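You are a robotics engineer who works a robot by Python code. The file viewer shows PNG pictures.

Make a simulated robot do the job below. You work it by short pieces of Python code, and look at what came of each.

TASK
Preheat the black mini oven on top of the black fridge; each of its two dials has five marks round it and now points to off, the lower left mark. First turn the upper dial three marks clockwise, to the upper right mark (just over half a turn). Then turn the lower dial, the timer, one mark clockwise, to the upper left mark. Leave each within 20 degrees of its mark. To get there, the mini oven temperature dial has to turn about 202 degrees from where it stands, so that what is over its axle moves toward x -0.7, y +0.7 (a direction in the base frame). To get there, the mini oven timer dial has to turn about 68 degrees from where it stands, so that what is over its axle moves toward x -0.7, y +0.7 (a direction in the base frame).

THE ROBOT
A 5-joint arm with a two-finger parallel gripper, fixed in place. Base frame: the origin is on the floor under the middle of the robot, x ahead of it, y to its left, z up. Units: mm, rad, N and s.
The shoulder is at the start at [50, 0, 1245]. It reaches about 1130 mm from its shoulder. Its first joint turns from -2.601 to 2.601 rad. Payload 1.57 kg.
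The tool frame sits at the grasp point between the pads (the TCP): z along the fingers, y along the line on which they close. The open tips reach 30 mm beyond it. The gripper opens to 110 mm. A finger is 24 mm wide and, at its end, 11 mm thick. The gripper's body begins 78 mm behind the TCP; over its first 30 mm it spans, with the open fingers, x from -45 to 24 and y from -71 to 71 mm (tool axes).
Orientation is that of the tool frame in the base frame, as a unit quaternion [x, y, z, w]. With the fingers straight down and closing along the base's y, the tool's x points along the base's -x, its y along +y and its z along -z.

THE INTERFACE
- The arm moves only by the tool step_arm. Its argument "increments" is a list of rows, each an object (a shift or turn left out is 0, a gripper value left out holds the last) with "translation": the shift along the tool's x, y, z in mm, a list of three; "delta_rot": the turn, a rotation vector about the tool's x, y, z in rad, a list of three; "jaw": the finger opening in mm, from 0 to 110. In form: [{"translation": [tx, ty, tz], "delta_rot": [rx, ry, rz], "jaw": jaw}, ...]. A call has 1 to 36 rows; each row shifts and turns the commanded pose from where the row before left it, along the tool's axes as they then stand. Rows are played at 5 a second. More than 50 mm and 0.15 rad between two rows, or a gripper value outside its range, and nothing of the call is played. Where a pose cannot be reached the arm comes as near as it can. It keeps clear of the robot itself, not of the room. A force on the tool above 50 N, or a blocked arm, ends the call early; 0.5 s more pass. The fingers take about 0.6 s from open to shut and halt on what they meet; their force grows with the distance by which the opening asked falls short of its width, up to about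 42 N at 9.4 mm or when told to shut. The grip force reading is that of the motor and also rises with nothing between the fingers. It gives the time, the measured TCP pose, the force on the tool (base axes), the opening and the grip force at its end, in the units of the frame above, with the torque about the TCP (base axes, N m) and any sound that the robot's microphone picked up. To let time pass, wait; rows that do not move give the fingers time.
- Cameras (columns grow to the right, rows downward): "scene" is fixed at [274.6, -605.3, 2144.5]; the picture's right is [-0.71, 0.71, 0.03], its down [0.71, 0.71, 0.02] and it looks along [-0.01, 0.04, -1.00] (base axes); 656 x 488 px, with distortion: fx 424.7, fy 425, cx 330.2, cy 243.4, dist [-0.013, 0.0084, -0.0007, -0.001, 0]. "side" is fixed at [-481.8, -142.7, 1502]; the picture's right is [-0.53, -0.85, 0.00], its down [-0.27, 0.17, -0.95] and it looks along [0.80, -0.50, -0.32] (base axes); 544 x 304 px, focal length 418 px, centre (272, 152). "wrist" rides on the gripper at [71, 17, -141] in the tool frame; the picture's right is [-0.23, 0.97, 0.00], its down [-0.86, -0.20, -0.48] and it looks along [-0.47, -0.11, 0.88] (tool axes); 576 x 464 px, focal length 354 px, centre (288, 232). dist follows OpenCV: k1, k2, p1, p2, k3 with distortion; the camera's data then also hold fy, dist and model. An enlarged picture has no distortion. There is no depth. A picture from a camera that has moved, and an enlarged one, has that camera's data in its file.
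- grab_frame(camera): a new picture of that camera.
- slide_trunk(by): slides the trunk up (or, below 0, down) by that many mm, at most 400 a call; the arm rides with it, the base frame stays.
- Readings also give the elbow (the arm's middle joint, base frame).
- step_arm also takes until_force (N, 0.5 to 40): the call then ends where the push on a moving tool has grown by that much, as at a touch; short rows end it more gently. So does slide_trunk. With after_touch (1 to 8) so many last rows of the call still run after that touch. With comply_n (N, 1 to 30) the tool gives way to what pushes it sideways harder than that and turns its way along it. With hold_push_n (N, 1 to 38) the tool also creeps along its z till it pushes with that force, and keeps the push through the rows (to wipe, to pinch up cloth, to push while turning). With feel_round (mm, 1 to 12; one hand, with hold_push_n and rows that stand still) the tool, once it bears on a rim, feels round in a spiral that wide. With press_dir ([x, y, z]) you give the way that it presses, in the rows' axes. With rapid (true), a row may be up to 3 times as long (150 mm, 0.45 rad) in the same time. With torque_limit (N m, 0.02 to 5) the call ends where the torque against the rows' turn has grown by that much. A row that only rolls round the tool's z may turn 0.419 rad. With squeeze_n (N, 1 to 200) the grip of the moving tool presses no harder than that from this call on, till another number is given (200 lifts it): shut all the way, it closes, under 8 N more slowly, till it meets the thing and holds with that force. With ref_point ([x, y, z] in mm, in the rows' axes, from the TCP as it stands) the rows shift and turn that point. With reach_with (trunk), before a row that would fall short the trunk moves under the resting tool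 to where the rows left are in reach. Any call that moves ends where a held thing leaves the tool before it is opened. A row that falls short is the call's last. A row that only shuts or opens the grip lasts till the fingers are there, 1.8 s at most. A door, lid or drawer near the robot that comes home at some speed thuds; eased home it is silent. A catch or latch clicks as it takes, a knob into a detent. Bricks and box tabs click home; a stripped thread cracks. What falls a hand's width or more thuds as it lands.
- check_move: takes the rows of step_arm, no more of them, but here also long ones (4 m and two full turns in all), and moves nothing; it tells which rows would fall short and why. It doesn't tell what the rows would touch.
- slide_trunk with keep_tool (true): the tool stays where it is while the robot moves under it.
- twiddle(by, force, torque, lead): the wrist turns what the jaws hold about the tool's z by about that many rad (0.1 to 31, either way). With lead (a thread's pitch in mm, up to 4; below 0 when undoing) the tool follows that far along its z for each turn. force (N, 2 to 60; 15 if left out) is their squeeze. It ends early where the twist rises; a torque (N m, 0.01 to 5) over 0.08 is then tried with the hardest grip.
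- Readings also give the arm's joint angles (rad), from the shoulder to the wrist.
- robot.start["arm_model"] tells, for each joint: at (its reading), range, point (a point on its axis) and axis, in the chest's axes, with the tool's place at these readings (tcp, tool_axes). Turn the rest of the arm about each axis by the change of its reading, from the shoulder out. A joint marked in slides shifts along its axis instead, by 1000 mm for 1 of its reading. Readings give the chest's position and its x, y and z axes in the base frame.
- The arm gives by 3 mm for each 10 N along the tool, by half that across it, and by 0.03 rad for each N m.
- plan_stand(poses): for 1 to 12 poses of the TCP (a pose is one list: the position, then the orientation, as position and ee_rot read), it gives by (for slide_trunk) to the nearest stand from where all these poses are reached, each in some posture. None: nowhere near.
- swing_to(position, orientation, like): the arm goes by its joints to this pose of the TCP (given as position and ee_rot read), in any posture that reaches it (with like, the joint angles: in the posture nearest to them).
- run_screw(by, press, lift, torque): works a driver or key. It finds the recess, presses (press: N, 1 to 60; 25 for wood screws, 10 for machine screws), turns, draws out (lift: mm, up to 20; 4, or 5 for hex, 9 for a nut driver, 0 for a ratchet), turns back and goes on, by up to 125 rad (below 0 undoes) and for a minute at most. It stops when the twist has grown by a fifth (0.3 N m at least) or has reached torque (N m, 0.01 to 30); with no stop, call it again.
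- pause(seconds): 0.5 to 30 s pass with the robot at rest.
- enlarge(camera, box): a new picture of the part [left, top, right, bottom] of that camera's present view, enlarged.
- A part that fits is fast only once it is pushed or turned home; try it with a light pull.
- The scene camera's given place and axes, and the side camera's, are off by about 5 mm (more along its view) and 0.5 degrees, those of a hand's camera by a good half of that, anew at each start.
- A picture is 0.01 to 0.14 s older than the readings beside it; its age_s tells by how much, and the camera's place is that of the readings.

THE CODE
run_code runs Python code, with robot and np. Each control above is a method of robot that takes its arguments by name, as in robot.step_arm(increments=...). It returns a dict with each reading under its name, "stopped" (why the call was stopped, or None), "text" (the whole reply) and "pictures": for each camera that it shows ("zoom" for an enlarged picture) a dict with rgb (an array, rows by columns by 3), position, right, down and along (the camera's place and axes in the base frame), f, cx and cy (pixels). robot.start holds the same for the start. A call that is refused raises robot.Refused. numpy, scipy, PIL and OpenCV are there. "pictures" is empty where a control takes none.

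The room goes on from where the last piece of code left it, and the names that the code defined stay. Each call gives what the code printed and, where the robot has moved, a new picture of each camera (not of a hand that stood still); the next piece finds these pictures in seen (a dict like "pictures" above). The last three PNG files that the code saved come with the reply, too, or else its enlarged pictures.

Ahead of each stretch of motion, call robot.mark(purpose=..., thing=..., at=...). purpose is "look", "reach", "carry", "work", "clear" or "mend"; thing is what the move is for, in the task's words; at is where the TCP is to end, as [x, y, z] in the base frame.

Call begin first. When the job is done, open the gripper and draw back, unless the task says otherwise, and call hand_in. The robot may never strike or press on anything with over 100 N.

Request:
begin()

```text
The code runs in /workdir/runs/start0.
clock: 0.0
position: [744.5, -336.2, 1005.5]
ee_rot: [-0.001, 1.0, 0.0, 0.0]
contact_force: [0.6, -0.2, 0.3]
torque: [0.02, 0.01, 0.02]
finger_gap: 110.0
gripper_force: 0.1
joint angles: [0.449, 0.0, 0.0, 0.251, 0.0, -1.571, -0.449]
elbow: [652.1, -289.4, 1243.9]
trunk travel left (down, up): [-740.0, 230.0]
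chest position: [0.2, -0.6, 1245.3]
chest axes: [[1.0, 0.0, -0.0001], [0.0, 1.0, 0.0], [0.0001, 0.0, 1.0]]
at 0 s; pictures: scene, wrist, side
```

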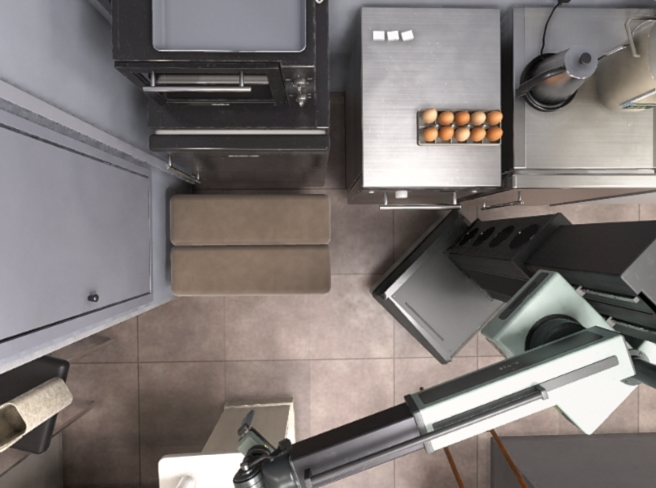

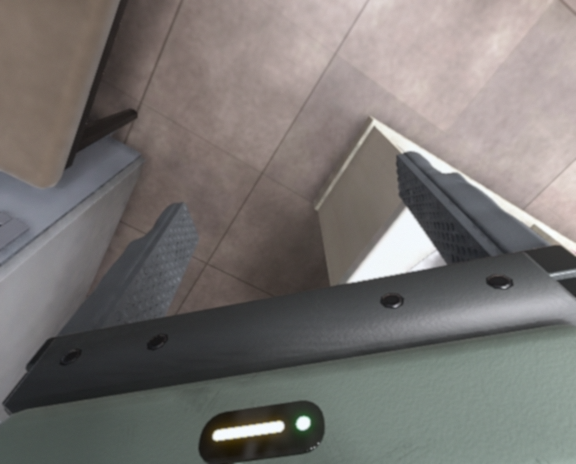

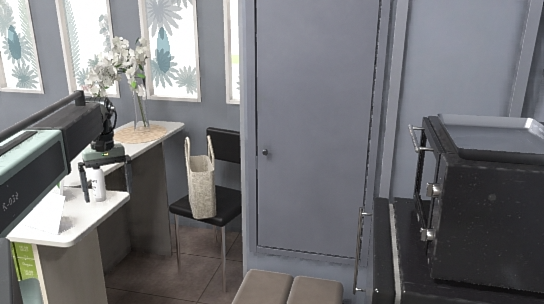

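```python
import json
from PIL import Image
print({k:v for k,v in robot.start.items() if k not in('pictures',)})
for k,p in robot.start['pictures'].items():
    print(k,{a:b for a,b in p.items() if a!='rgb'})
z1=robot.enlarge(camera='scene',box=[260,50,350,120])
z2=robot.enlarge(camera='side',box=[390,160,480,260])
for n,z in (('a',z1),('b',z2)):
    p=z['pictures']['zoom']; print({a:b for a,b in p.items() if a!='rgb'},p['rgb'].shape)
    Image.fromarray(p['rgb']).save(n+'.png')
```

```text
{'stopped': None, 'text': 'clock: 0.0\nposition: [744.5, -336.2, 1005.5]\nee_rot: [-0.001, 1.0, 0.0, 0.0]\ncontact_force: [0.6, -0.2, 0.3]\ntorque: [0.02, 0.01, 0.02]\nfinger_gap: 110.0\ngripper_force: 0.1\njoint angles: [0.449, 0.0, 0.0, 0.251, 0.0, -1.571, -0.449]\nelbow: [652.1, -289.4, 1243.9]\ntrunk travel left (down, up): [-740.0, 230.0]\nchest position: [0.2, -0.6, 1245.3]\nchest axes: [[1.0, 0.0, -0.0001], [0.0, 1.0, 0.0], [0.0001, 0.0, 1.0]]', 'clock': 0.0, 'position': [744.5, -336.2, 1005.5], 'ee_rot': [-0.001, 1.0, 0.0, 0.0], 'contact_force': [0.6, -0.2, 0.3], 'torque': [0.02, 0.01, 0.02], 'finger_gap': 110.0, 'gripper_force': 0.1, 'joint angles': [0.449, 0.0, 0.0, 0.251, 0.0, -1.571, -0.449], 'elbow': [652.1, -289.4, 1243.9], 'trunk travel left (down, up)': [-740.0, 230.0], 'chest position': [0.2, -0.6, 1245.3], 'chest axes': [[1.0, 0.0, -0.0001], [0.0, 1.0, 0.0], [0.0001, 0.0, 1.0]], 'arm_model': {'at': [0.44942, 0.00017, 0.0, 0.25115, -0.00017, -1.5708, -0.44942], 'range': [[-2.56563, 2.56563], [0.0, 0.0], [0.0, 0.0], [0.0, 0.38397], [-2.86234, 2.86234], [-2.00713, 2.00713], [-3.00197, 3.00197]], 'point': [[49.9, 0.0, -109.8], [49.9, 0.0, 0.2], [410.2, -173.8, 0.2], [654.4, -291.6, 0.2], [654.4, -291.6, 0.2], [744.4, -335.0, 0.2], [744.5, -335.0, -64.8]], 'axis': [[0.0001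, 0.0, -1.0], [0.0, 0.0, 0.0], [0.0, 0.0, 0.0], [0.9007, -0.4344, 0.0001], [0.9007, -0.4344, 0.0001], [-0.4344, -0.9007, 0.0001], [0.0001, -0.0001, -1.0]], 'slides': [False, False, False, True, False, False, False], 'tcp': [744.5, -335.0, -237.8], 'tool_axes': [[-1.0, 0.0001, -0.0001], [0.0001, 1.0, -0.0001], [0.0001, -0.0001, -1.0]]}}
scene {'position': array([ 274.6, -605.3, 2144.5]), 'right': array([-0.7067,  0.7067,  0.0349]), 'down': array([0.7074, 0.7065, 0.018 ]), 'along': array([-0.0119,  0.0374, -0.9992]), 'f': 424.7, 'cx': 330.2, 'cy': 243.4, 'fy': 425.0, 'dist': array([-0.013 ,  0.0084, -0.0007, -0.001 ,  0.    ]), 'model': 'radial', 'age_s': 0.05}
wrist {'position': array([ 672.8, -318.7, 1148.3]), 'right': array([ 2.267e-01,  9.739e-01, -7.000e-04]), 'down': array([ 0.8555, -0.1988,  0.4782]), 'along': array([ 0.4655, -0.109 , -0.8783]), 'f': 353.9, 'cx': 288.0, 'cy': 232.0, 'age_s': 0.025}
side {'position': array([-481.8, -142.7, 1502. ]), 'right': array([-0.5288, -0.8488,  0.    ]), 'down': array([-0.2718,  0.1693, -0.9473]), 'along': array([ 0.8041, -0.5009, -0.3203]), 'f': 417.6, 'cx': 272.0, 'cy': 152.0, 'age_s': 0.097}
{'position': array([ 274.6, -605.3, 2144.5]), 'right': array([-0.7067,  0.7067,  0.0349]), 'down': array([0.7074, 0.7065, 0.018 ]), 'along': array([-0.0119,  0.0374, -0.9992]), 'f': 2958.4, 'cx': 502.9, 'cy': 1347.9, 'age_s': 0.05} (489, 656, 3)
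{'position': array([-481.8, -142.7, 1502. ]), 'right': array([-0.5288, -0.8488,  0.    ]), 'down': array([-0.2718,  0.1693, -0.9473]), 'along': array([ 0.8041, -0.5009, -0.3203]), 'f': 1269.6, 'cx': -223.5, 'cy': -24.3, 'age_s': 0.097} (304, 544, 3)
at 0 s; pictures: a.png, b.png
```

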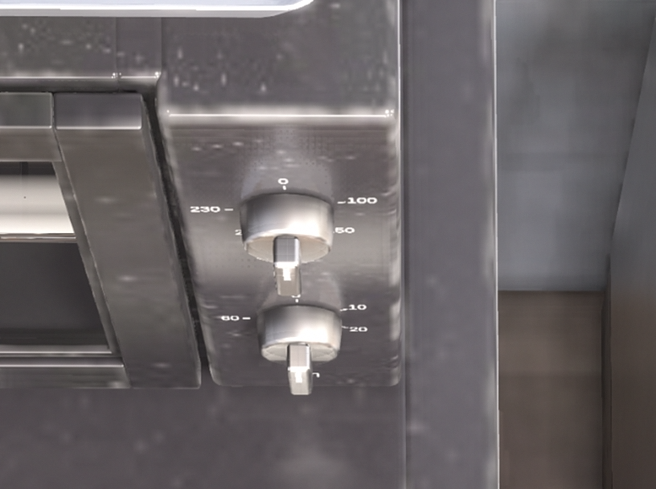

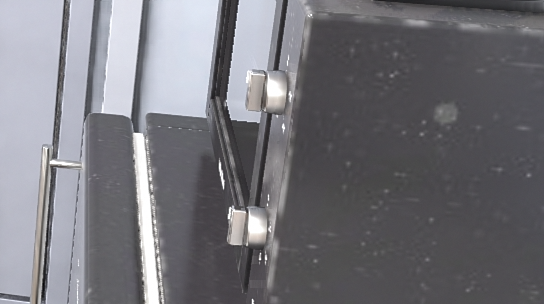

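```python
Z={}
def zoom(name,cam,box):
    p=robot.enlarge(camera=cam,box=box)['pictures']['zoom']; Z[name]=p
    Image.fromarray(p['rgb']).save(name+'.png'); print(name,p['f'],p['cx'],p['cy'],p['rgb'].shape); return p
zoom('s1','scene',[280,72,324,110]);
zoom('d1','side',[415,176,455,202]);
zoom('d2','side',[408,222,448,248]);
```

```text
s1 5443.6 688.5 2197.9 (489, 656, 3)
d1 4882.9 -1633.8 -280.6 (304, 544, 3)
d2 4882.9 -1552.0 -818.5 (304, 544, 3)
at 0 s; pictures: s1.png, d1.png, d2.png
```

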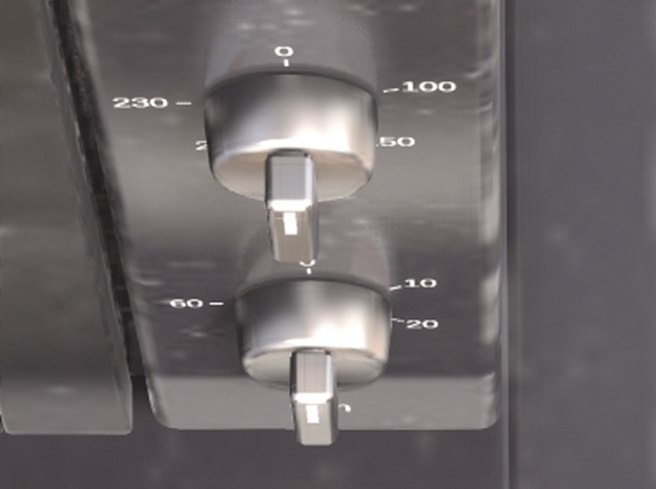

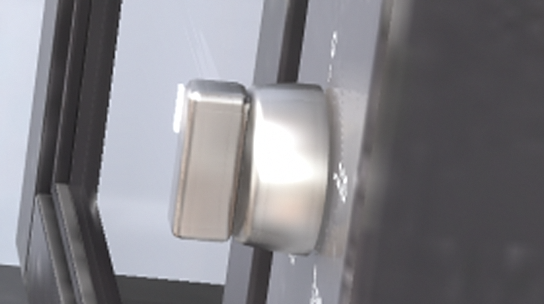

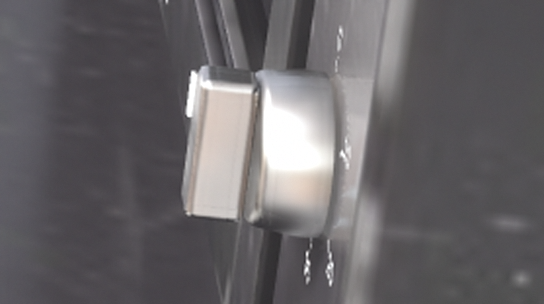

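```python
def ray(p,u,v):
    d=p['along']+p['right']*(u-p['cx'])/p['f']+p['down']*(v-p['cy'])/p.get('fy',p['f'])
    return np.array(p['position'],float),d/np.linalg.norm(d)
def tri(*rs):
    A=np.zeros((3,3));b=np.zeros(3)
    for o,d in rs:
        M=np.eye(3)-np.outer(d,d);A+=M;b+=M@o
    x=np.linalg.solve(A,b)
    return x,[round(float(np.linalg.norm(np.cross(x-o,d))),1) for o,d in rs]
def proj(p,x):
    d=np.array(x)-p['position'];z=d@p['along']
    return np.array([p['cx']+p['f']*(d@p['right'])/z,p['cy']+p.get('fy',p['f'])*(d@p['down'])/z])
def onz(r,z): o,d=r; return o+d*(z-o[2])/d[2]
np.set_printoptions(precision=3,suppress=True)
for n,a,b in [('up ptr',(290,222),('d1',179,108)),('up top front',(289,206),('d1',186,84)),('up bot front',(294,260),('d1',172,236)),
  ('lo ptr',(312,413),('d2',191,94)),('lo top front',(312,399),('d2',199,68)),('lo bot front',(316,443),('d2',184,214))]:
    print(n,*tri(ray(Z['s1'],*a),ray(Z[b[0]],*b[1:])))
zoom('s2','scene',[100,0,360,195]);
zoom('d3','side',[340,90,544,304]);
```

```text
up ptr [  56.717 -876.875 1138.737] [2.0, 2.0]
up top front [  56.058 -877.516 1143.76 ] [1.7, 1.7]
up bot front [  55.63  -878.325 1112.532] [1.9, 1.9]
lo ptr [  56.992 -876.328 1027.991] [2.1, 2.1]
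lo top front [  56.206 -876.818 1033.929] [2.0, 2.0]
lo bot front [  55.821 -877.6   1001.62 ] [2.0, 2.0]
s2 1062.5 578.8 609.7 (489, 656, 3)
d3 593.2 157.6 88.1 (304, 544, 3)
at 0 s; pictures: s2.png, d3.png
```

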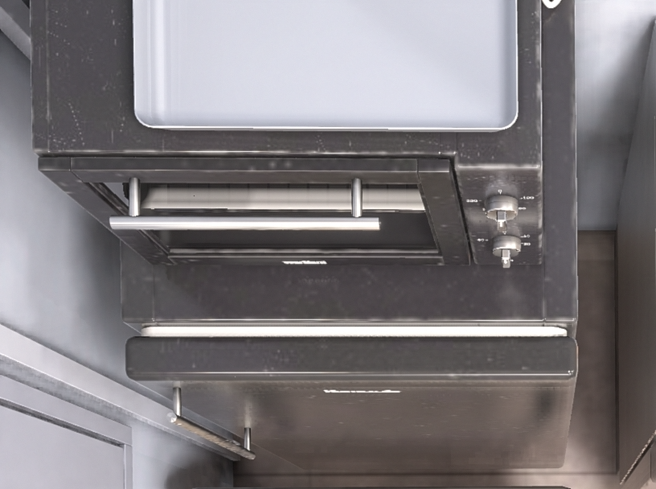

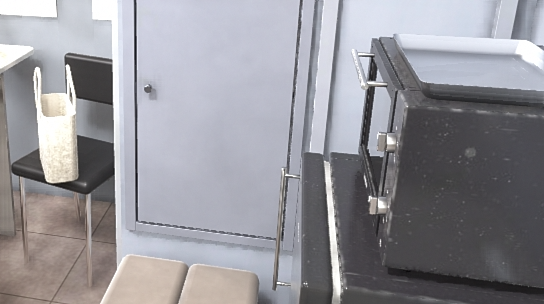

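```python
zoom('d4','side',[345,180,455,304]);
zoom('d5','side',[395,105,475,175]);
zoom('s3','scene',[105,50,235,190]);
```

```text
d4 1023.8 -41.8 -68.6 (304, 544, 3)
d5 1813.6 -435.9 204.1 (304, 544, 3)
s3 1480.0 886.8 674.6 (489, 656, 3)
at 0 s; pictures: d4.png, d5.png, s3.png
```

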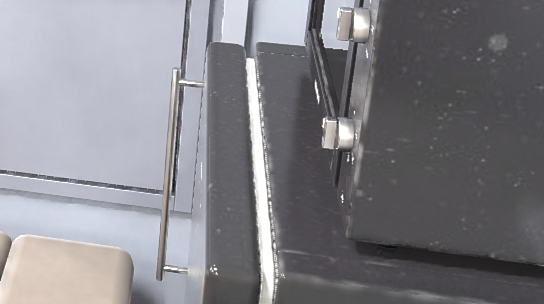

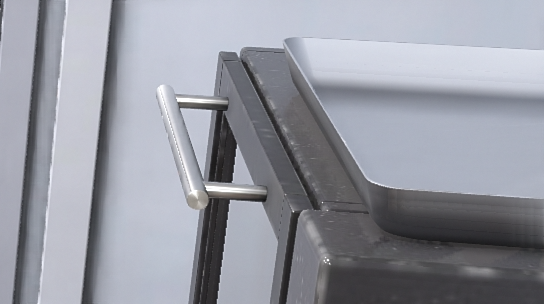

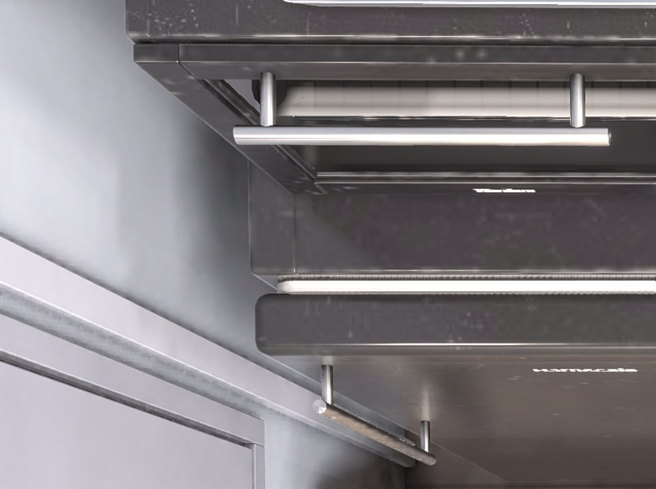

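```python
P={}
for n,a,b in [('handle L',('s3',234,135),('d5',164,89)),('handle R',('s3',610,137),('d5',197,199)),
 ('fr door L front',('s3',258,346),('d4',208,43)),('fr body L front',('s3',252,273),('d4',257,43)),
 ('fr door R front',('s2',574,374),('d4',212,270)),('fr body R front',('s2',575,320),('d4',280,275)),
 ('oven top R front',('s2',540,166),('d5',325,260)),('oven bot R front',('s2',544,264),('d4',347,238)),('fr handle top',('s3',320,406),('d4',176,69))]:
    P[n],e=tri(ray(Z[a[0]],*a[1:]),ray(Z[b[0]],*b[1:])); 
    q=P[n]-np.array([56,-878,0]); print(n,P[n],e,'right',round(q@[-.7071,.7071,0]),'out',round(q@[.7071,.7071,0]))
for a,b in (('handle L','handle R'),('fr door L front','fr door R front'),('fr body L front','fr body R front')):
    d=P[b]-P[a]; print(np.degrees(np.arctan2(d[1],d[0])))
for z,a,b,k in ((1195,(234,135),(610,137),'s3'),(930,(145,331),(565,331),'s2'),(1215,(160,127),(500,130),'s2')):
    d=onz(ray(Z[k],*b),z)-onz(ray(Z[k],*a),z); print(np.degrees(np.arctan2(d[1],d[0])))
```

```text
handle L [  311.529 -1109.495  1182.541] [3.8, 3.8] right -344 out 17
handle R [ 142.688 -941.428 1182.312] [2.7, 2.7] right -106 out 16
fr door L front [  434.043 -1119.054   901.289] [1.5, 1.5] right -438 out 97
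fr body L front [  392.321 -1165.071   905.878] [4.6, 4.6] right -441 out 35
fr door R front [  68.608 -758.257  904.951] [2.1, 2.1] right 76 out 94
fr body R front [  25.236 -800.076  910.691] [1.3, 1.3] right 77 out 33
oven top R front [  10.431 -871.184 1202.29 ] [1.3, 1.3] right 37 out -27
oven bot R front [   9.631 -866.323  934.365] [2.3, 2.3] right 41 out -25
fr handle top [  435.102 -1059.575   876.371] [3.7, 3.7] right -396 out 140
135.13170794856217
135.3659135920498
135.16359820975794
135.38115922306974
135.48610935898924
135.35718311367214
at 0 s; pictures: none, as the robot has not moved
```

```python
from scipy.spatial.transform import Rotation as Ro, Slerp
AM=robot.start['arm_model']
def fk(q,chest):
    T=np.eye(4)
    for i in range(7):
        ax=np.array(AM['axis'][i]);dq=q[i]-AM['at'][i]
        if np.linalg.norm(ax)<.5: continue
        ax=ax/np.linalg.norm(ax);M=np.eye(4)
        if AM['slides'][i]: M[:3,3]=ax*dq*1000
        else:
            R=Ro.from_rotvec(ax*dq).as_matrix();p=np.array(AM['point'][i]);M[:3,:3]=R;M[:3,3]=p-R@p
        T=T@M
    return T[:3,:3]@AM['tcp']+T[:3,3]+chest, Ro.from_matrix(T[:3,:3]@np.array(AM['tool_axes']).T)
ang=np.radians(45.2); N=np.array([np.cos(ang),np.sin(ang),0]); RT=np.array([-N[1],N[0],0]); UP=np.array([0,0,1.])
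def Rg(roll,N_=None):
    n=N if N_ is None else N_
    z=-n;x=UP-z*(UP@z);x/=np.linalg.norm(x);y=np.cross(z,x)
    return Ro.from_matrix(np.c_[x,y,z])*Ro.from_rotvec([0,0,roll])
def rows_from(p0,R0,poses,jaws=None):
    rows=[];p=np.array(p0,float);R=R0
    for i,(q,S) in enumerate(poses):
        r={'translation':R.inv().apply(q-p).tolist(),'delta_rot':(R.inv()*S).as_rotvec().tolist()}
        if jaws is not None and jaws[i] is not None: r['jaw']=float(jaws[i])
        rows.append(r);p=np.array(q,float);R=S
    return rows
U=np.array([55.8,-877.9,1128.1]);L=np.array([56,-877.2,1017.8])
st=robot.start;p0=np.array(st['position']);R0=Ro.from_quat(st['ee_rot'])
pre=U+N*75
print(robot.plan_stand(poses=[list(pre)+list(Rg(0).as_quat()),list(U+N*20)+list(Rg(0).as_quat())])['text'])
def lin(p0,R0,p1,R1,n,ease=True):
    sl=Slerp([0,1],Ro.concatenate([R0,R1]));out=[]
    for i in range(1,n+1):
        t=i/n; s=(0.5-0.5*np.cos(np.pi*t)) if ease else t
        out.append((p0+(p1-p0)*s,sl(min(1,s))))
    return out
print((R0.inv()*Rg(0)).magnitude())
rows=rows_from(p0,R0,lin(p0,R0,pre,Rg(0),30))
print(robot.check_move(increments=rows)['text'])
zoom('d6','side',[0,90,190,260]);zoom('s4','scene',[140,370,330,488]);
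```

```text
by: None
1.718304707061466
would fall short: row 3, 5, 7, 11, 12, 13, 14, 15, 16, 17, 18, 19, 20, 21, 22, 23, 24, 25, 26, 27, 28, 29 (row 3: the arm can't take that pose from this posture; short by 12.0 mm and 0.017 rad; no clear posture reaches the last pose from here; with reach_with the robot looks for a place from which the rows are in reach)
d6 746.8 486.4 110.9 (304, 544, 3)
s4 1460.6 656.1 -361.4 (489, 656, 3)
at 0 s; pictures: scene, wrist, side, d6.png, s4.png
```

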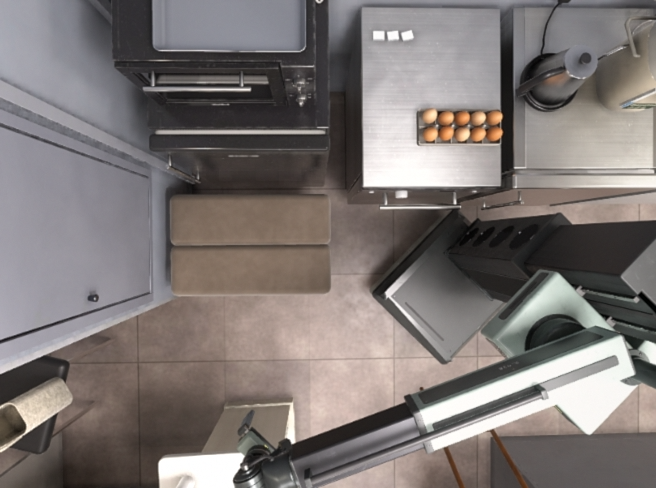

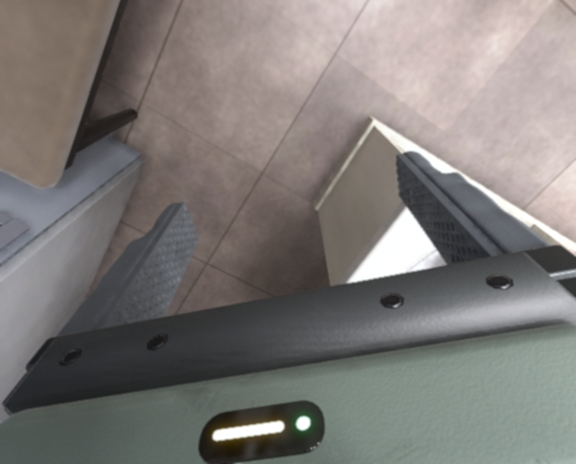

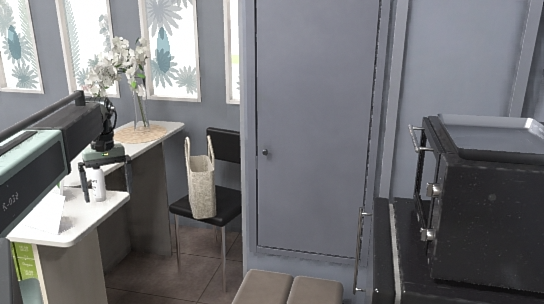

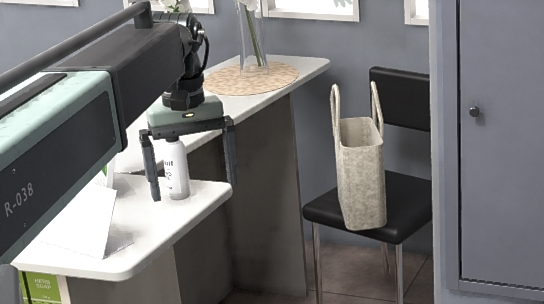

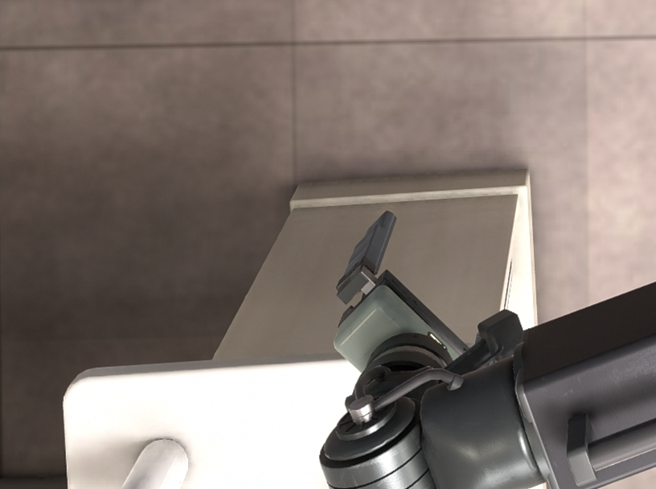

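```python
from scipy.optimize import least_squares
chest=np.array(st['chest position']);q0=np.array(st['joint angles'])
print(fk(q0,chest)[0],p0)
def ik(p,R,qs,chest):
    idx=[0,3,4,5,6]
    def f(v):
        q=np.zeros(7);q[idx]=v[:5];a,b=fk(q,chest+[0,0,v[5]*1000])
        return np.r_[(a-p)/200,(b.inv()*R).as_rotvec()]
    s=least_squares(f,np.r_[np.array(qs)[idx],0]);q=np.zeros(7);q[idx]=s.x[:5];return q,s.x[5]*1000,s.cost
qa,dz,c=ik(pre,Rg(0),[1.3,0,0,.2,-1.57,-1,-1.57],chest);print(qa,dz,c)
for z in (1245,1235,1215,1195,1145,1128,1095,1045,1018):
    pp=pre.copy();pp[2]=z
    print(z,robot.plan_stand(poses=[list(pp)+list(Rg(0).as_quat())])['text'])
n=24
for drop in (0,20,40,60,117):
    poses=[]
    for i in range(1,n+1):
        s=.5-.5*np.cos(np.pi*i/n); a,b=fk(q0+(qa-q0)*s,chest); poses.append((a+(p0-fk(q0,chest)[0])-[0,0,drop*s],b))
    rows=rows_from(p0,R0,poses)
    print(drop,max(np.linalg.norm(r['translation']) for r in rows),max(np.linalg.norm(r['delta_rot']) for r in rows),robot.check_move(increments=rows)['text'])
```

```text
[ 744.68  -335.186 1007.5  ] [ 744.5 -336.2 1005.5]
[ 1.238  0.     0.     0.173 -1.571 -1.114 -1.571] -117.32759915679313 8.43145894216869e-22
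1245 by: 0.0
1235 by: None
1215 by: None
1195 by: None
1145 by: -100.0
1128 by: None
1095 by: None
1045 by: -200.0
1018 by: None
0 60.02002785676266 0.12691591386928489 would fall short: row 12 (row 12: the arm can't take that pose from this posture; short by 41.0 mm and 0.087 rad; another posture of the arm reaches the last pose; with reach_with the robot looks for a place from which the rows are in reach)
20 59.7133720598714 0.12691591386928489 would fall short: row 5, 6, 7, 8, 9, 10, 11, 12, 13, 14, 15, 16, 17, 18, 19, 20, 21, 22, 23, 24 (row 5: the arm can't take that pose from this posture; short by 24.0 mm and 0.035 rad; no clear posture reaches the last pose from here; with reach_with the robot looks for a place from which the rows are in reach)
40 59.43283328947761 0.12691591386928489 would fall short: row 4, 5, 6, 7, 8, 9, 10, 11, 12, 13, 14, 15, 16, 17, 18, 19, 20, 21, 22, 23, 24 (row 4: the arm can't take that pose from this posture; short by 10.0 mm and 0.017 rad; no clear posture reaches the last pose from here; with reach_with the robot looks for a place from which the rows are in reach)
60 59.17878297235581 0.12691591386928489 would fall short: row 3, 4, 5, 6, 7, 8, 9, 10, 11, 12, 13, 14, 15, 16, 17, 18, 19, 20, 21, 22, 23, 24 (row 3: the arm can't take that pose from this posture; short by 11.0 mm and 0.017 rad; no clear posture reaches the last pose from here; it does with the tool turned by [0.192, -0.192, 0.0] rad about the base axes; with reach_with the robot looks for a place from which the rows are in reach)
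117 58.6029700188276 0.12691591386928489 would fall short: row 3, 4, 5, 6, 7, 8, 9, 10, 11, 12, 13, 14, 15, 16, 17, 18, 19, 20, 21, 22, 23, 24 (row 3: the arm can't take that pose from this posture; short by 22.0 mm and 0.035 rad; no clear posture reaches the last pose from here; it does with the tool turned by [0.367, -0.367, 0.0] rad about the base axes; with reach_with the robot looks for a place from which the rows are in reach)
at 0 s; pictures: scene, wrist, side
```

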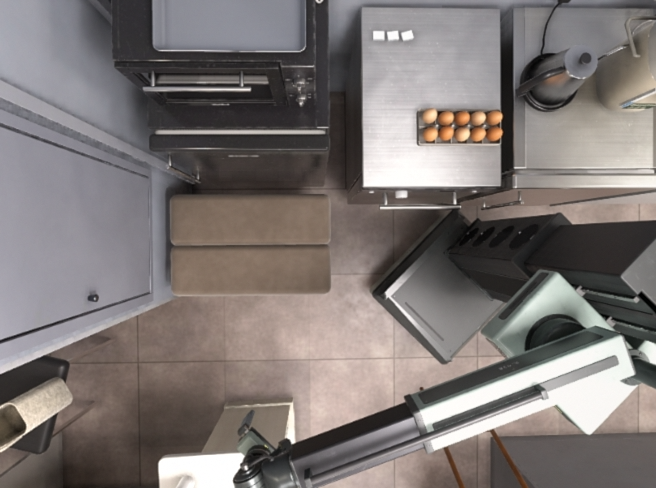

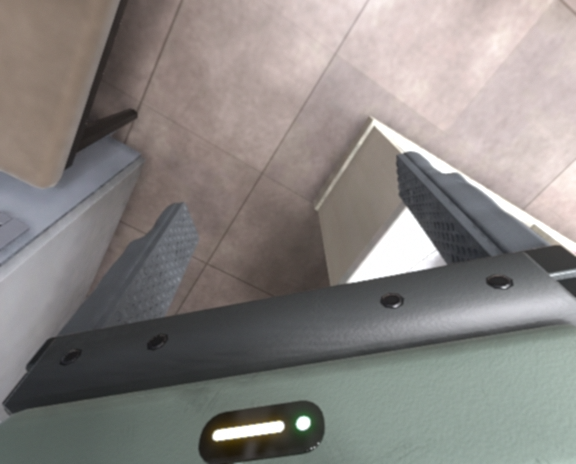

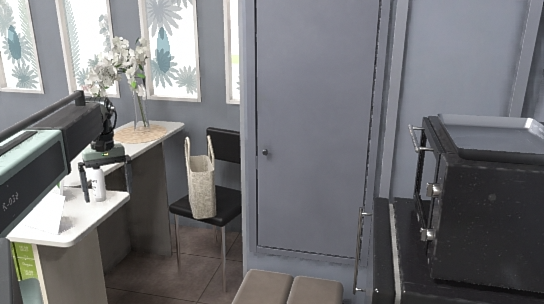

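```python
def prof(n,ramp=4):
    v=np.array([min(1,(i+.5)/ramp,(n-i-.5)/ramp) for i in range(n)]);return np.cumsum(v)/v.sum()
pre=U+N*80
qa,dz,c=ik(pre,Rg(0),qa,chest)
off=p0-fk(q0,chest)[0]
for n in (24,26,28,32):
  for kz in (0,1):
    poses=[]
    for s in prof(n):
        a,b=fk(q0+(qa-q0)*s,chest); poses.append((a+off*np.array([1-s,1-s,1-s*kz]),b))
    rows=rows_from(p0,R0,poses)
    print(n,kz,poses[-1][0],max(np.linalg.norm(r['translation']) for r in rows),max(np.linalg.norm(r['delta_rot']) for r in rows),robot.check_move(increments=rows)['text'])
for a,b in poses[::3]: print(a,round((a-U)@RT),round((a-U)@N))
print(tri(ray(Z['s4'],70,374),ray(Z['d6'],229,186)))
```

```text
24 0 [ 112.171 -821.134 1243.428] 48.65977959324827 0.1105105507448537 would fall short: row 16, 20, 23 (row 16: the arm can't take that pose from this posture; short by 12.0 mm and 0.017 rad; another posture of the arm reaches the last pose; with reach_with the robot looks for a place from which the rows are in reach)
24 1 [ 112.171 -821.134 1245.428] 48.6679539475098 0.1105105507448537 would fall short: row 14, 20 (row 14: the arm can't take that pose from this posture; short by 12.0 mm and 0.017 rad; another posture of the arm reaches the last pose; with reach_with the robot looks for a place from which the rows are in reach)
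26 0 [ 112.171 -821.134 1243.428] 44.27094139075517 0.10091175489095904 would fall short: row 16, 20, 24 (row 16: the arm can't take that pose from this posture; short by 11.0 mm and 0.017 rad; another posture of the arm reaches the last pose; with reach_with the robot looks for a place from which the rows are in reach)
26 1 [ 112.171 -821.134 1245.428] 44.27770970625155 0.10091175489095904 would fall short: row 16, 18, 20, 22, 23, 25 (row 16: the arm can't take that pose from this posture; short by 32.0 mm and 0.07 rad; another posture of the arm reaches the last pose; with reach_with the robot looks for a place from which the rows are in reach)
28 0 [ 112.171 -821.134 1243.428] 40.60548396864084 0.09284394912615594 would fall short: row 16, 20, 23, 25, 27 (row 16: the arm can't take that pose from this posture; short by 14.0 mm and 0.017 rad; another posture of the arm reaches the last pose; with reach_with the robot looks for a place from which the rows are in reach)
28 1 [ 112.171 -821.134 1245.428] 40.61118082102959 0.09284394912615594 would fall short: row 14, 28 (row 14: the arm can't take that pose from this posture; short by 10.0 mm and 0.017 rad; another posture of the arm reaches the last pose; with reach_with the robot looks for a place from which the rows are in reach)
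32 0 [ 112.171 -821.134 1243.428] 34.832363510619416 0.0800397273776657 every row is in reach
32 1 [ 112.171 -821.134 1245.428] 34.83656154479803 0.0800397273776657 would fall short: row 16, 20, 22, 24, 26, 27, 28, 29, 30, 32 (row 16: the arm can't take that pose from this posture; short by 24.0 mm and 0.035 rad; another posture of the arm reaches the last pose; with reach_with the robot looks for a place from which the rows are in reach)
[ 742.706 -340.175 1005.515] -109 866
[ 713.536 -398.672 1007.251] -129 804
[ 658.665 -486.835 1015.871] -152 702
[ 595.204 -566.526 1031.373] -163 601
[ 525.198 -636.133 1053.159] -163 502
[ 450.922 -694.594 1080.394] -151 408
[ 374.719 -741.441 1112.036] -130 322
[ 298.845 -776.789 1146.886] -101 243
[ 225.307 -801.288 1183.637] -66 174
[ 155.741 -816.034 1220.931] -27 114
[ 114.822 -820.915 1243.915] -2 82
(array([1106.963, -459.878,  813.461]), [0.2, 0.2])
at 0 s; pictures: scene, wrist, side
```

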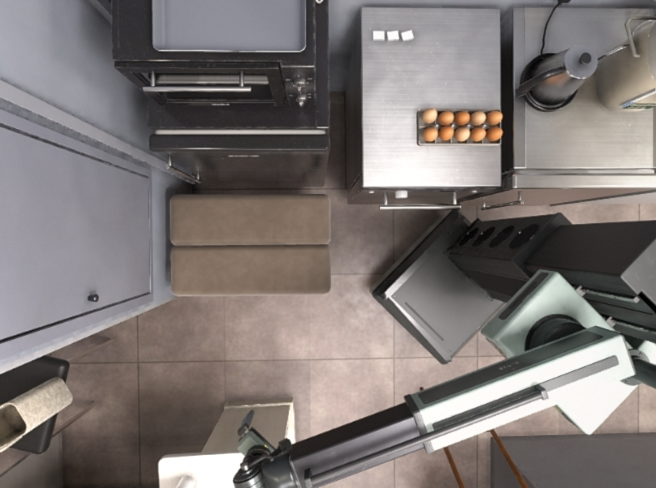

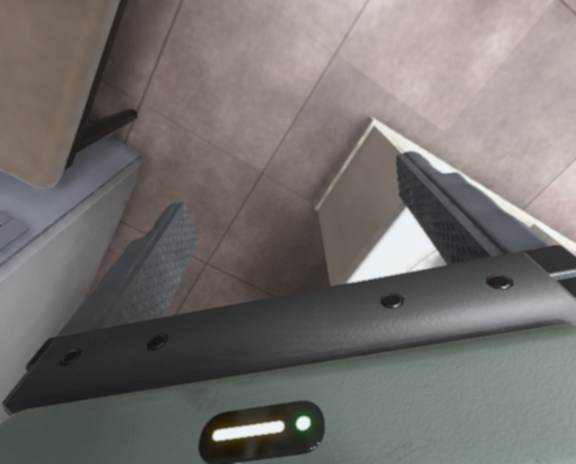

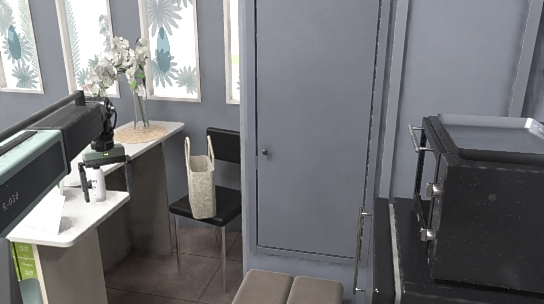

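```python
n=32;poses=[]
for s in prof(n):
    a,b=fk(q0+(qa-q0)*s,chest); poses.append((a+off*np.array([1-s,1-s,1]),b))
jaws=[None]*4+list(np.linspace(106,34,19))+[None]*9
rows=rows_from(p0,R0,poses,jaws)
print(robot.check_move(increments=rows)['text'])
robot.mark(purpose='reach',thing='upper dial (temperature) of the mini oven',at=(U+N*20).tolist())
r=robot.step_arm(increments=rows);print(r['text'])
def cur(r): return np.array(r['position']),Ro.from_quat(r['ee_rot'])
p,R=cur(r);print((R*Rg(0).inv()).as_rotvec(),p-poses[-1][0])
W1=robot.grab_frame(camera='wrist')['pictures']['wrist']
zoom('s5','scene',[260,60,360,135]);zoom('d7','side',[370,125,470,210]);
```

```text
every row is in reach
clock: 1.9
position: [670.8, -470.0, 1013.6]
ee_rot: [-0.029, 0.992, -0.12, -0.039]
contact_force: [-0.4, 0.2, -0.1]
torque: [0.02, 0.0, 0.03]
finger_gap: 98.1
gripper_force: 0.0
joint angles: [0.574, 0.0, 0.0, 0.239, -0.243, -1.499, -0.623]
elbow: [605.0, -359.8, 1242.6]
out of reach, approached as far as the arm can: row 7 (row 7: the arm can't take that pose from this posture; short by 23.0 mm and 0.035 rad)
joints allow a turn about the tool's z of: [3.491, -2.269]
trunk travel left (down, up): [-740.0, 230.0]
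chest position: [0.2, -0.7, 1245.3]
chest axes: [[1.0, 0.0, 0.0], [0.0, 1.0, 0.0001], [0.0, -0.0001, 1.0]]
[ 0.442 -1.433 -0.405] [ 558.629  351.134 -229.828]
s5 2760.0 458.7 1192.5 (489, 656, 3)
d7 1493.6 -257.3 96.6 (304, 544, 3)
at 2 s; pictures: scene, wrist, side, s5.png, d7.png
```

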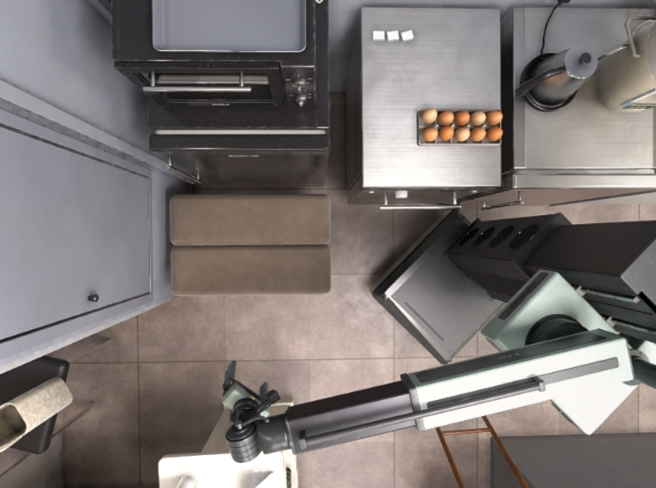

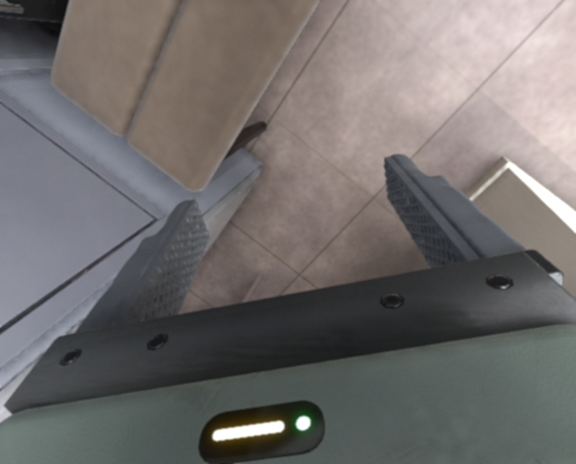

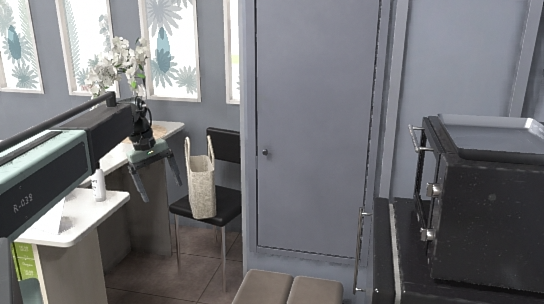

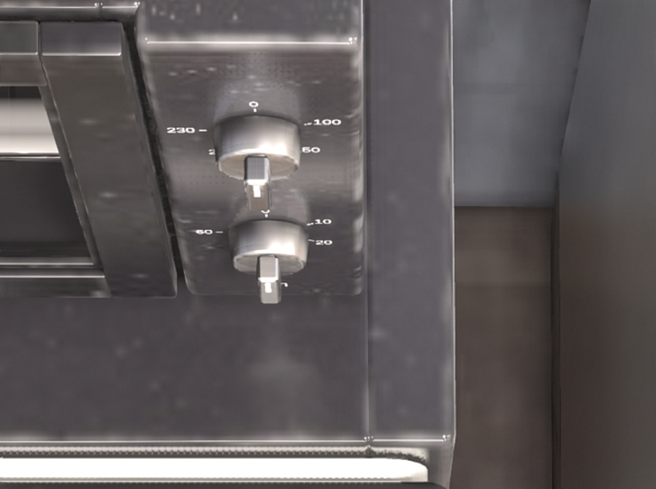

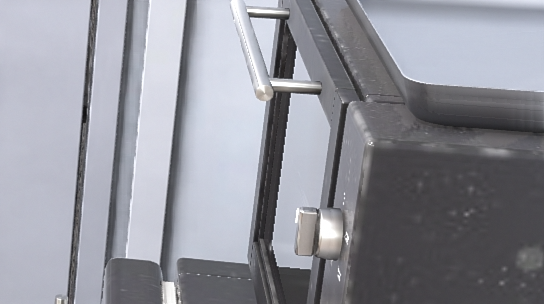

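```python
q1=np.array(r['joint angles']);chest=np.array(r['chest position']);p1,R1=cur(r)
a,b=fk(q1,chest);print(a,p1,(R1*b.inv()).as_rotvec(), 'wrist z',p1-R1.apply([0,0,238]))
for dzz in (-5,-4,-3,-2,-1,0,1,2,3):
    poses=[]
    for s in prof(24):
        a,b=fk(q1+(qa-q1)*s,chest); poses.append((a+[0,0,dzz],b))
    print(dzz,robot.check_move(increments=rows_from(p1,R1,poses))['text'][:150])
```

```text
[ 670.828 -470.023 1015.067] [ 670.8 -470.  1013.6] [0.    0.001 0.001] wrist z [ 687.545 -412.846 1244.028]
-5 would fall short: row 1, 5, 8, 9, 11, 12, 13, 14, 15, 16, 17, 18, 19, 20, 21, 22, 23 (row 1: the arm can't take that pose from this posture; short by 
-4 would fall short: row 1, 5, 8, 9, 11, 12, 13, 14, 15, 16, 17, 18, 19, 20, 21, 22, 23 (row 1: the arm can't take that pose from this posture; short by 
-3 would fall short: row 2, 5, 9, 11, 12, 13, 14, 15, 16, 17, 18, 19, 20, 21, 22, 23 (row 2: the arm can't take that pose from this posture; short by 7.0
-2 would fall short: row 3, 6, 11, 17, 19, 20, 22 (row 3: the arm can't take that pose from this posture; short by 9.0 mm and 0.017 rad; no clear posture
-1 would fall short: row 5, 9, 15, 17, 18, 19, 20, 21, 22, 24 (row 5: the arm can't take that pose from this posture; short by 20.0 mm and 0.035 rad; ano
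0 every row is in reach
1 every row is in reach
2 would fall short: row 1, 5, 9, 11, 14, 15, 17, 18, 19, 20, 21, 22, 23 (row 1: the arm can't take that pose from this posture; short by 4.0 mm and 0.0 
3 would fall short: row 1, 5, 8, 9, 11, 12, 13, 14, 15, 16, 17, 18, 19, 20, 21, 22, 23 (row 1: the arm can't take that pose from this posture; short by
at 2 s; pictures: scene, wrist, side
```

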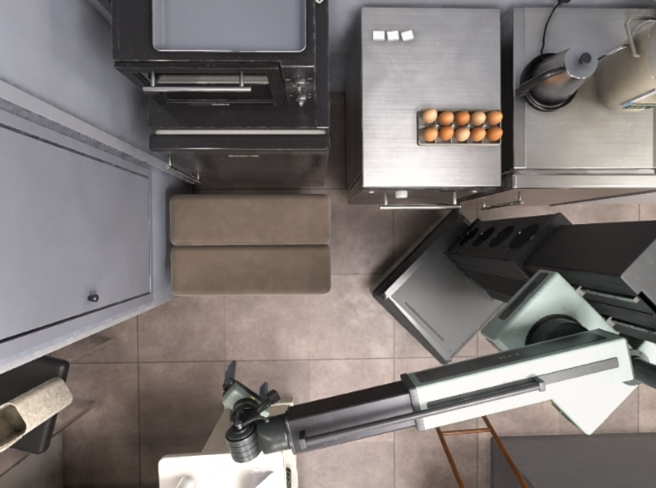

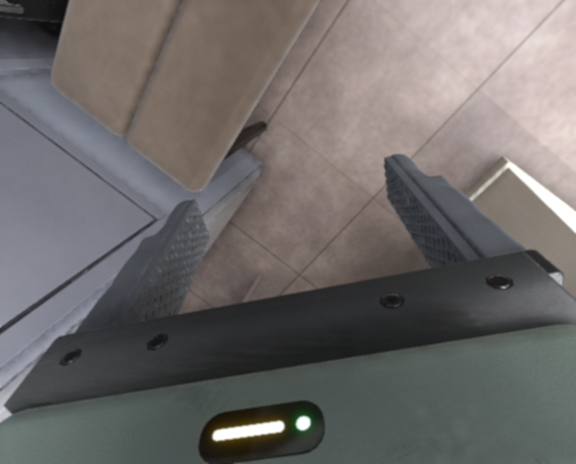

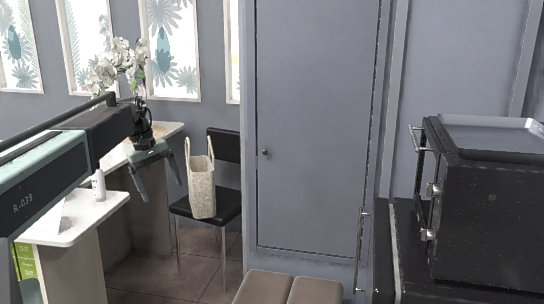

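```python
a,b=fk(qa,chest);print(a)
r=robot.swing_to(position=(a+[0,0,.3]).tolist(),orientation=Rg(0).as_quat().tolist(),like=qa.tolist());print(r['text'])
p,R=cur(r);print((R*Rg(0).inv()).as_rotvec(),p-a)
W1=robot.grab_frame(camera='wrist')['pictures']['wrist']
zoom('s5','scene',[250,60,360,140]);zoom('d7','side',[370,115,470,205]);
```

```text
[ 112.171 -821.234 1245.428]
clock: 4.1
position: [111.8, -820.3, 1244.3]
ee_rot: [0.27, -0.653, 0.269, 0.654]
contact_force: [0.0, 0.0, -0.3]
torque: [-0.02, 0.01, -0.02]
finger_gap: 98.1
gripper_force: 0.0
joint angles: [1.232, 0.0, 0.0, 0.173, -1.571, -1.124, -1.571]
elbow: [248.1, -559.3, 1246.6]
trunk travel left (down, up): [-740.0, 230.0]
chest position: [0.1, -0.7, 1245.3]
chest axes: [[1.0, 0.0, 0.0], [0.0, 1.0, 0.0001], [0.0, -0.0001, 1.0]]
[ 0.001  0.002 -0.007] [-0.371  0.934 -1.128]
s5 2528.7 477.8 1098.3 (489, 656, 3)
d7 1410.6 -227.9 125.0 (304, 544, 3)
at 4 s; pictures: scene, wrist, side, s5.png, d7.png
```

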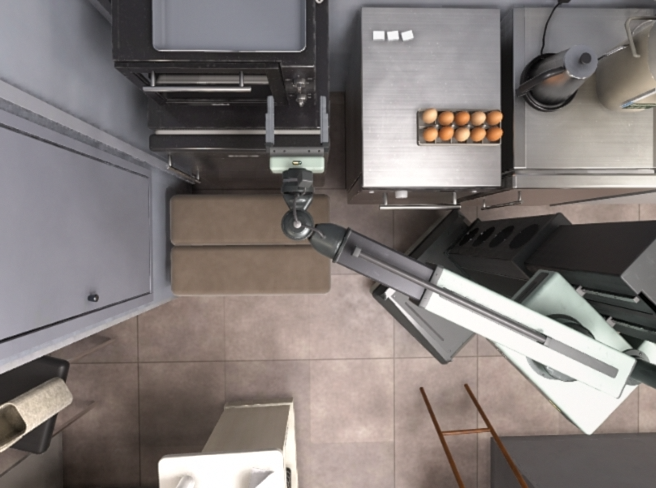

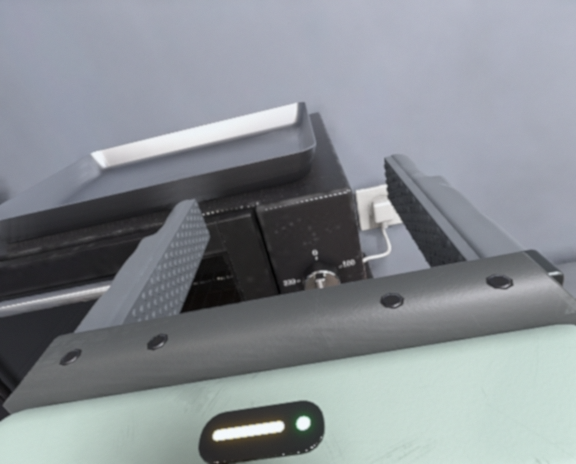

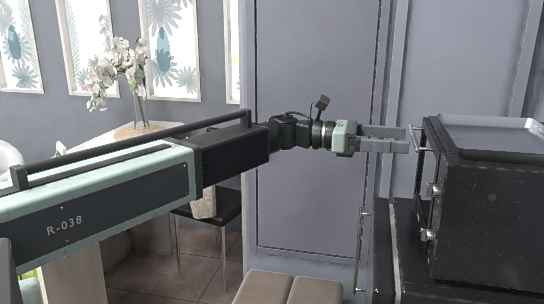

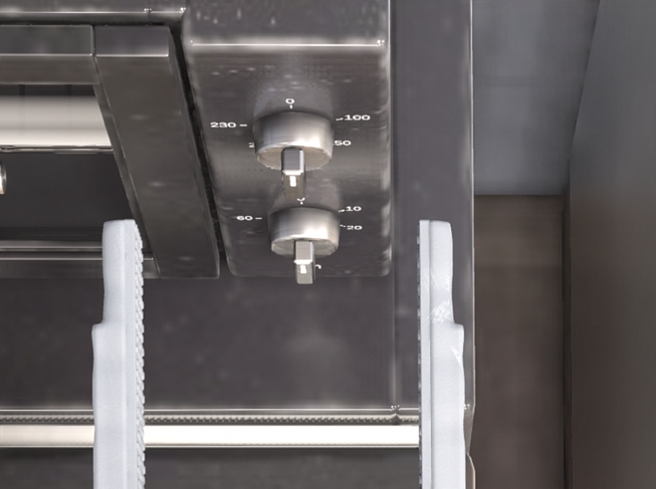

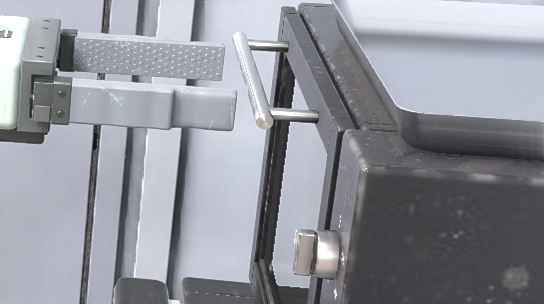

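```python
pA,RA=p,R
zoom('d8','side',[390,120,420,160]);
zoom('w1','wrist',[270,225,380,305]);
for t in ([12,-49,30],[-12,-49,30],[12,49,30],[-12,49,30],[12,60,30],[-12,60,30],[12,-60,30]):
    x=p+R.apply(t);print(t,proj(Z['s5'],x),proj(Z['d7'],x),proj(Z['d8'],x),proj(W1,x))
print(proj(Z['w1'],[56.058,-877.516,1143.76]),proj(Z['w1'],[56.717,-876.875,1138.737]))
```

```text
d8 3173.9 -738.8 243.2 (304, 544, 3)
w1 1853.0 94.3 59.2 (464, 576, 3)
[12, -49, 30] [141.895 197.624] [227.665  39.955] [286.237  51.845] [191.449 197.802]
[-12, -49, 30] [148.593 220.278] [223.98  74.72] [277.945 130.069] [206.932 236.932]
[12, 49, 30] [423.808 201.635] [238.92   81.621] [311.561 145.595] [380.392 155.684]
[-12, 49, 30] [423.024 224.102] [234.742 119.705] [302.161 231.286] [385.322 199.705]
[12, 60, 30] [455.323 202.083] [240.335  86.862] [314.746 157.387] [403.108 150.621]
[-12, 60, 30] [453.705 224.53 ] [236.095 125.358] [305.204 244.005] [406.681 195.247]
[12, -60, 30] [110.122 197.172] [226.536  35.776] [283.697  42.442] [171.639 202.218]
[242.157 362.936] [248.892 393.007]
at 4 s; pictures: d8.png, w1.png
```

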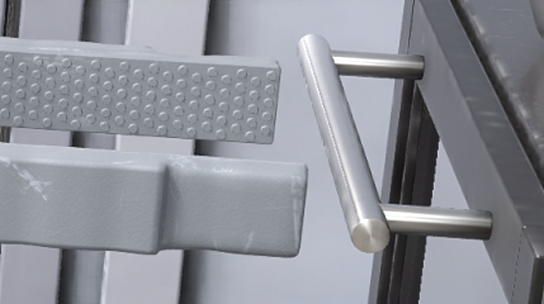

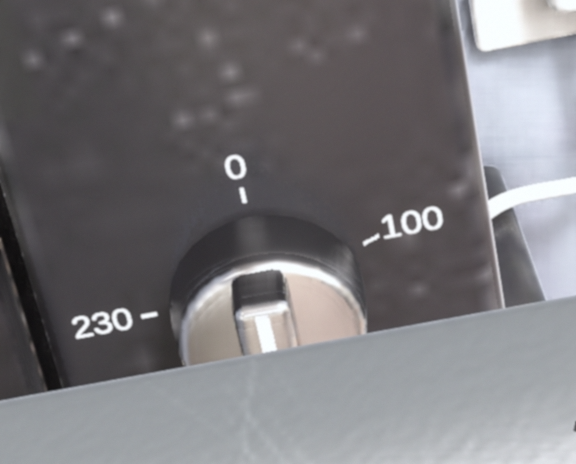

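```python
def rs(k,u,v): f=Z[k]['f'];return ray(Z[k],u+.0018*f,v-.008*f)
def rd(k,u,v): f=Z[k]['f'];return ray(Z[k],u+.0017*f,v-.0046*f)
Q={}
for n,a,b in [('up ptr',(290,222),('d1',179,108)),('up top front',(289,206),('d1',186,84)),('up bot front',(294,260),('d1',172,236)),
  ('lo ptr',(312,413),('d2',191,94)),('lo top front',(312,399),('d2',199,68)),('lo bot front',(316,443),('d2',184,214))]:
    Q[n],e=tri(rs('s1',*a),rd(*b));print(n,Q[n],e,round((Q[n]-U)@RT,1),round((Q[n]-U)@N,1),proj(Z['w1'],Q[n]))
x,e=tri(rs('s1',289,206),rd('d1',186,84),ray(Z['w1'],261,305));print(x,e)
```

```text
up ptr [  53.132 -877.611 1145.006] [0.6, 0.6] 2.1 -1.7 [252.769 345.055]
up top front [  52.5   -878.243 1149.995] [0.8, 0.8] 2.1 -2.6 [246.016 314.968]
up bot front [  51.94  -879.08  1118.998] [0.7, 0.7] 1.9 -3.6 [281.74  468.165]
lo ptr [  52.926 -877.171 1035.118] [0.9, 0.9] 2.6 -1.5 [371.861 832.916]
lo top front [  52.172 -877.654 1041.007] [0.9, 0.9] 2.7 -2.4 [367.012 806.355]
lo bot front [  51.651 -878.458 1008.967] [1.1, 1.1] 2.6 -3.3 [392.857 918.54 ]
[  51.65  -877.24  1150.837] [1.4, 1.0, 1.3]
at 4 s; pictures: none, as the robot has not moved
```

```python
U=np.array([51.8,-878.1,1134.8]);L=np.array([51.6,-877.8,1025.0])
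robot.mark(purpose='reach',thing='upper dial (temperature) of the mini oven',at=(U+N*20).tolist())
r=robot.slide_trunk(by=-109.5);print(r['text'])
p,R=cur(r);pB,RB=p,R
W2=robot.grab_frame(camera='wrist')['pictures']['wrist']
c=proj(W2,U);print(c,proj(W2,L))
zoom('w2','wrist',[int(c[0]-60),int(c[1]-58),int(c[0]+60),int(c[1]+38)]);
zoom('s6','scene',[260,60,350,130]);zoom('d9','side',[380,165,460,215]);
```

```text
clock: 5.9
position: [110.0, -822.4, 1135.9]
ee_rot: [0.271, -0.652, 0.272, 0.654]
contact_force: [-0.2, 0.5, -0.3]
torque: [-0.01, 0.01, 0.0]
finger_gap: 98.1
gripper_force: 0.0
joint angles: [1.232, 0.0, 0.0, 0.173, -1.574, -1.124, -1.569]
elbow: [245.6, -557.7, 1135.2]
trunk travel left (down, up): [-630.0, 340.0]
chest position: [-0.5, 0.5, 1134.6]
chest axes: [[1.0, 0.0, 0.0001], [0.0, 1.0, 0.0], [-0.0001, 0.0, 1.0]]
[291.987 166.522] [322.864 296.291]
w2 1698.6 273.6 596.8 (464, 576, 3)
s6 2958.4 502.9 1278.2 (489, 656, 3)
d9 2539.1 -627.8 -79.0 (304, 544, 3)
at 6 s; pictures: scene, wrist, side, w2.png, s6.png, d9.png
```

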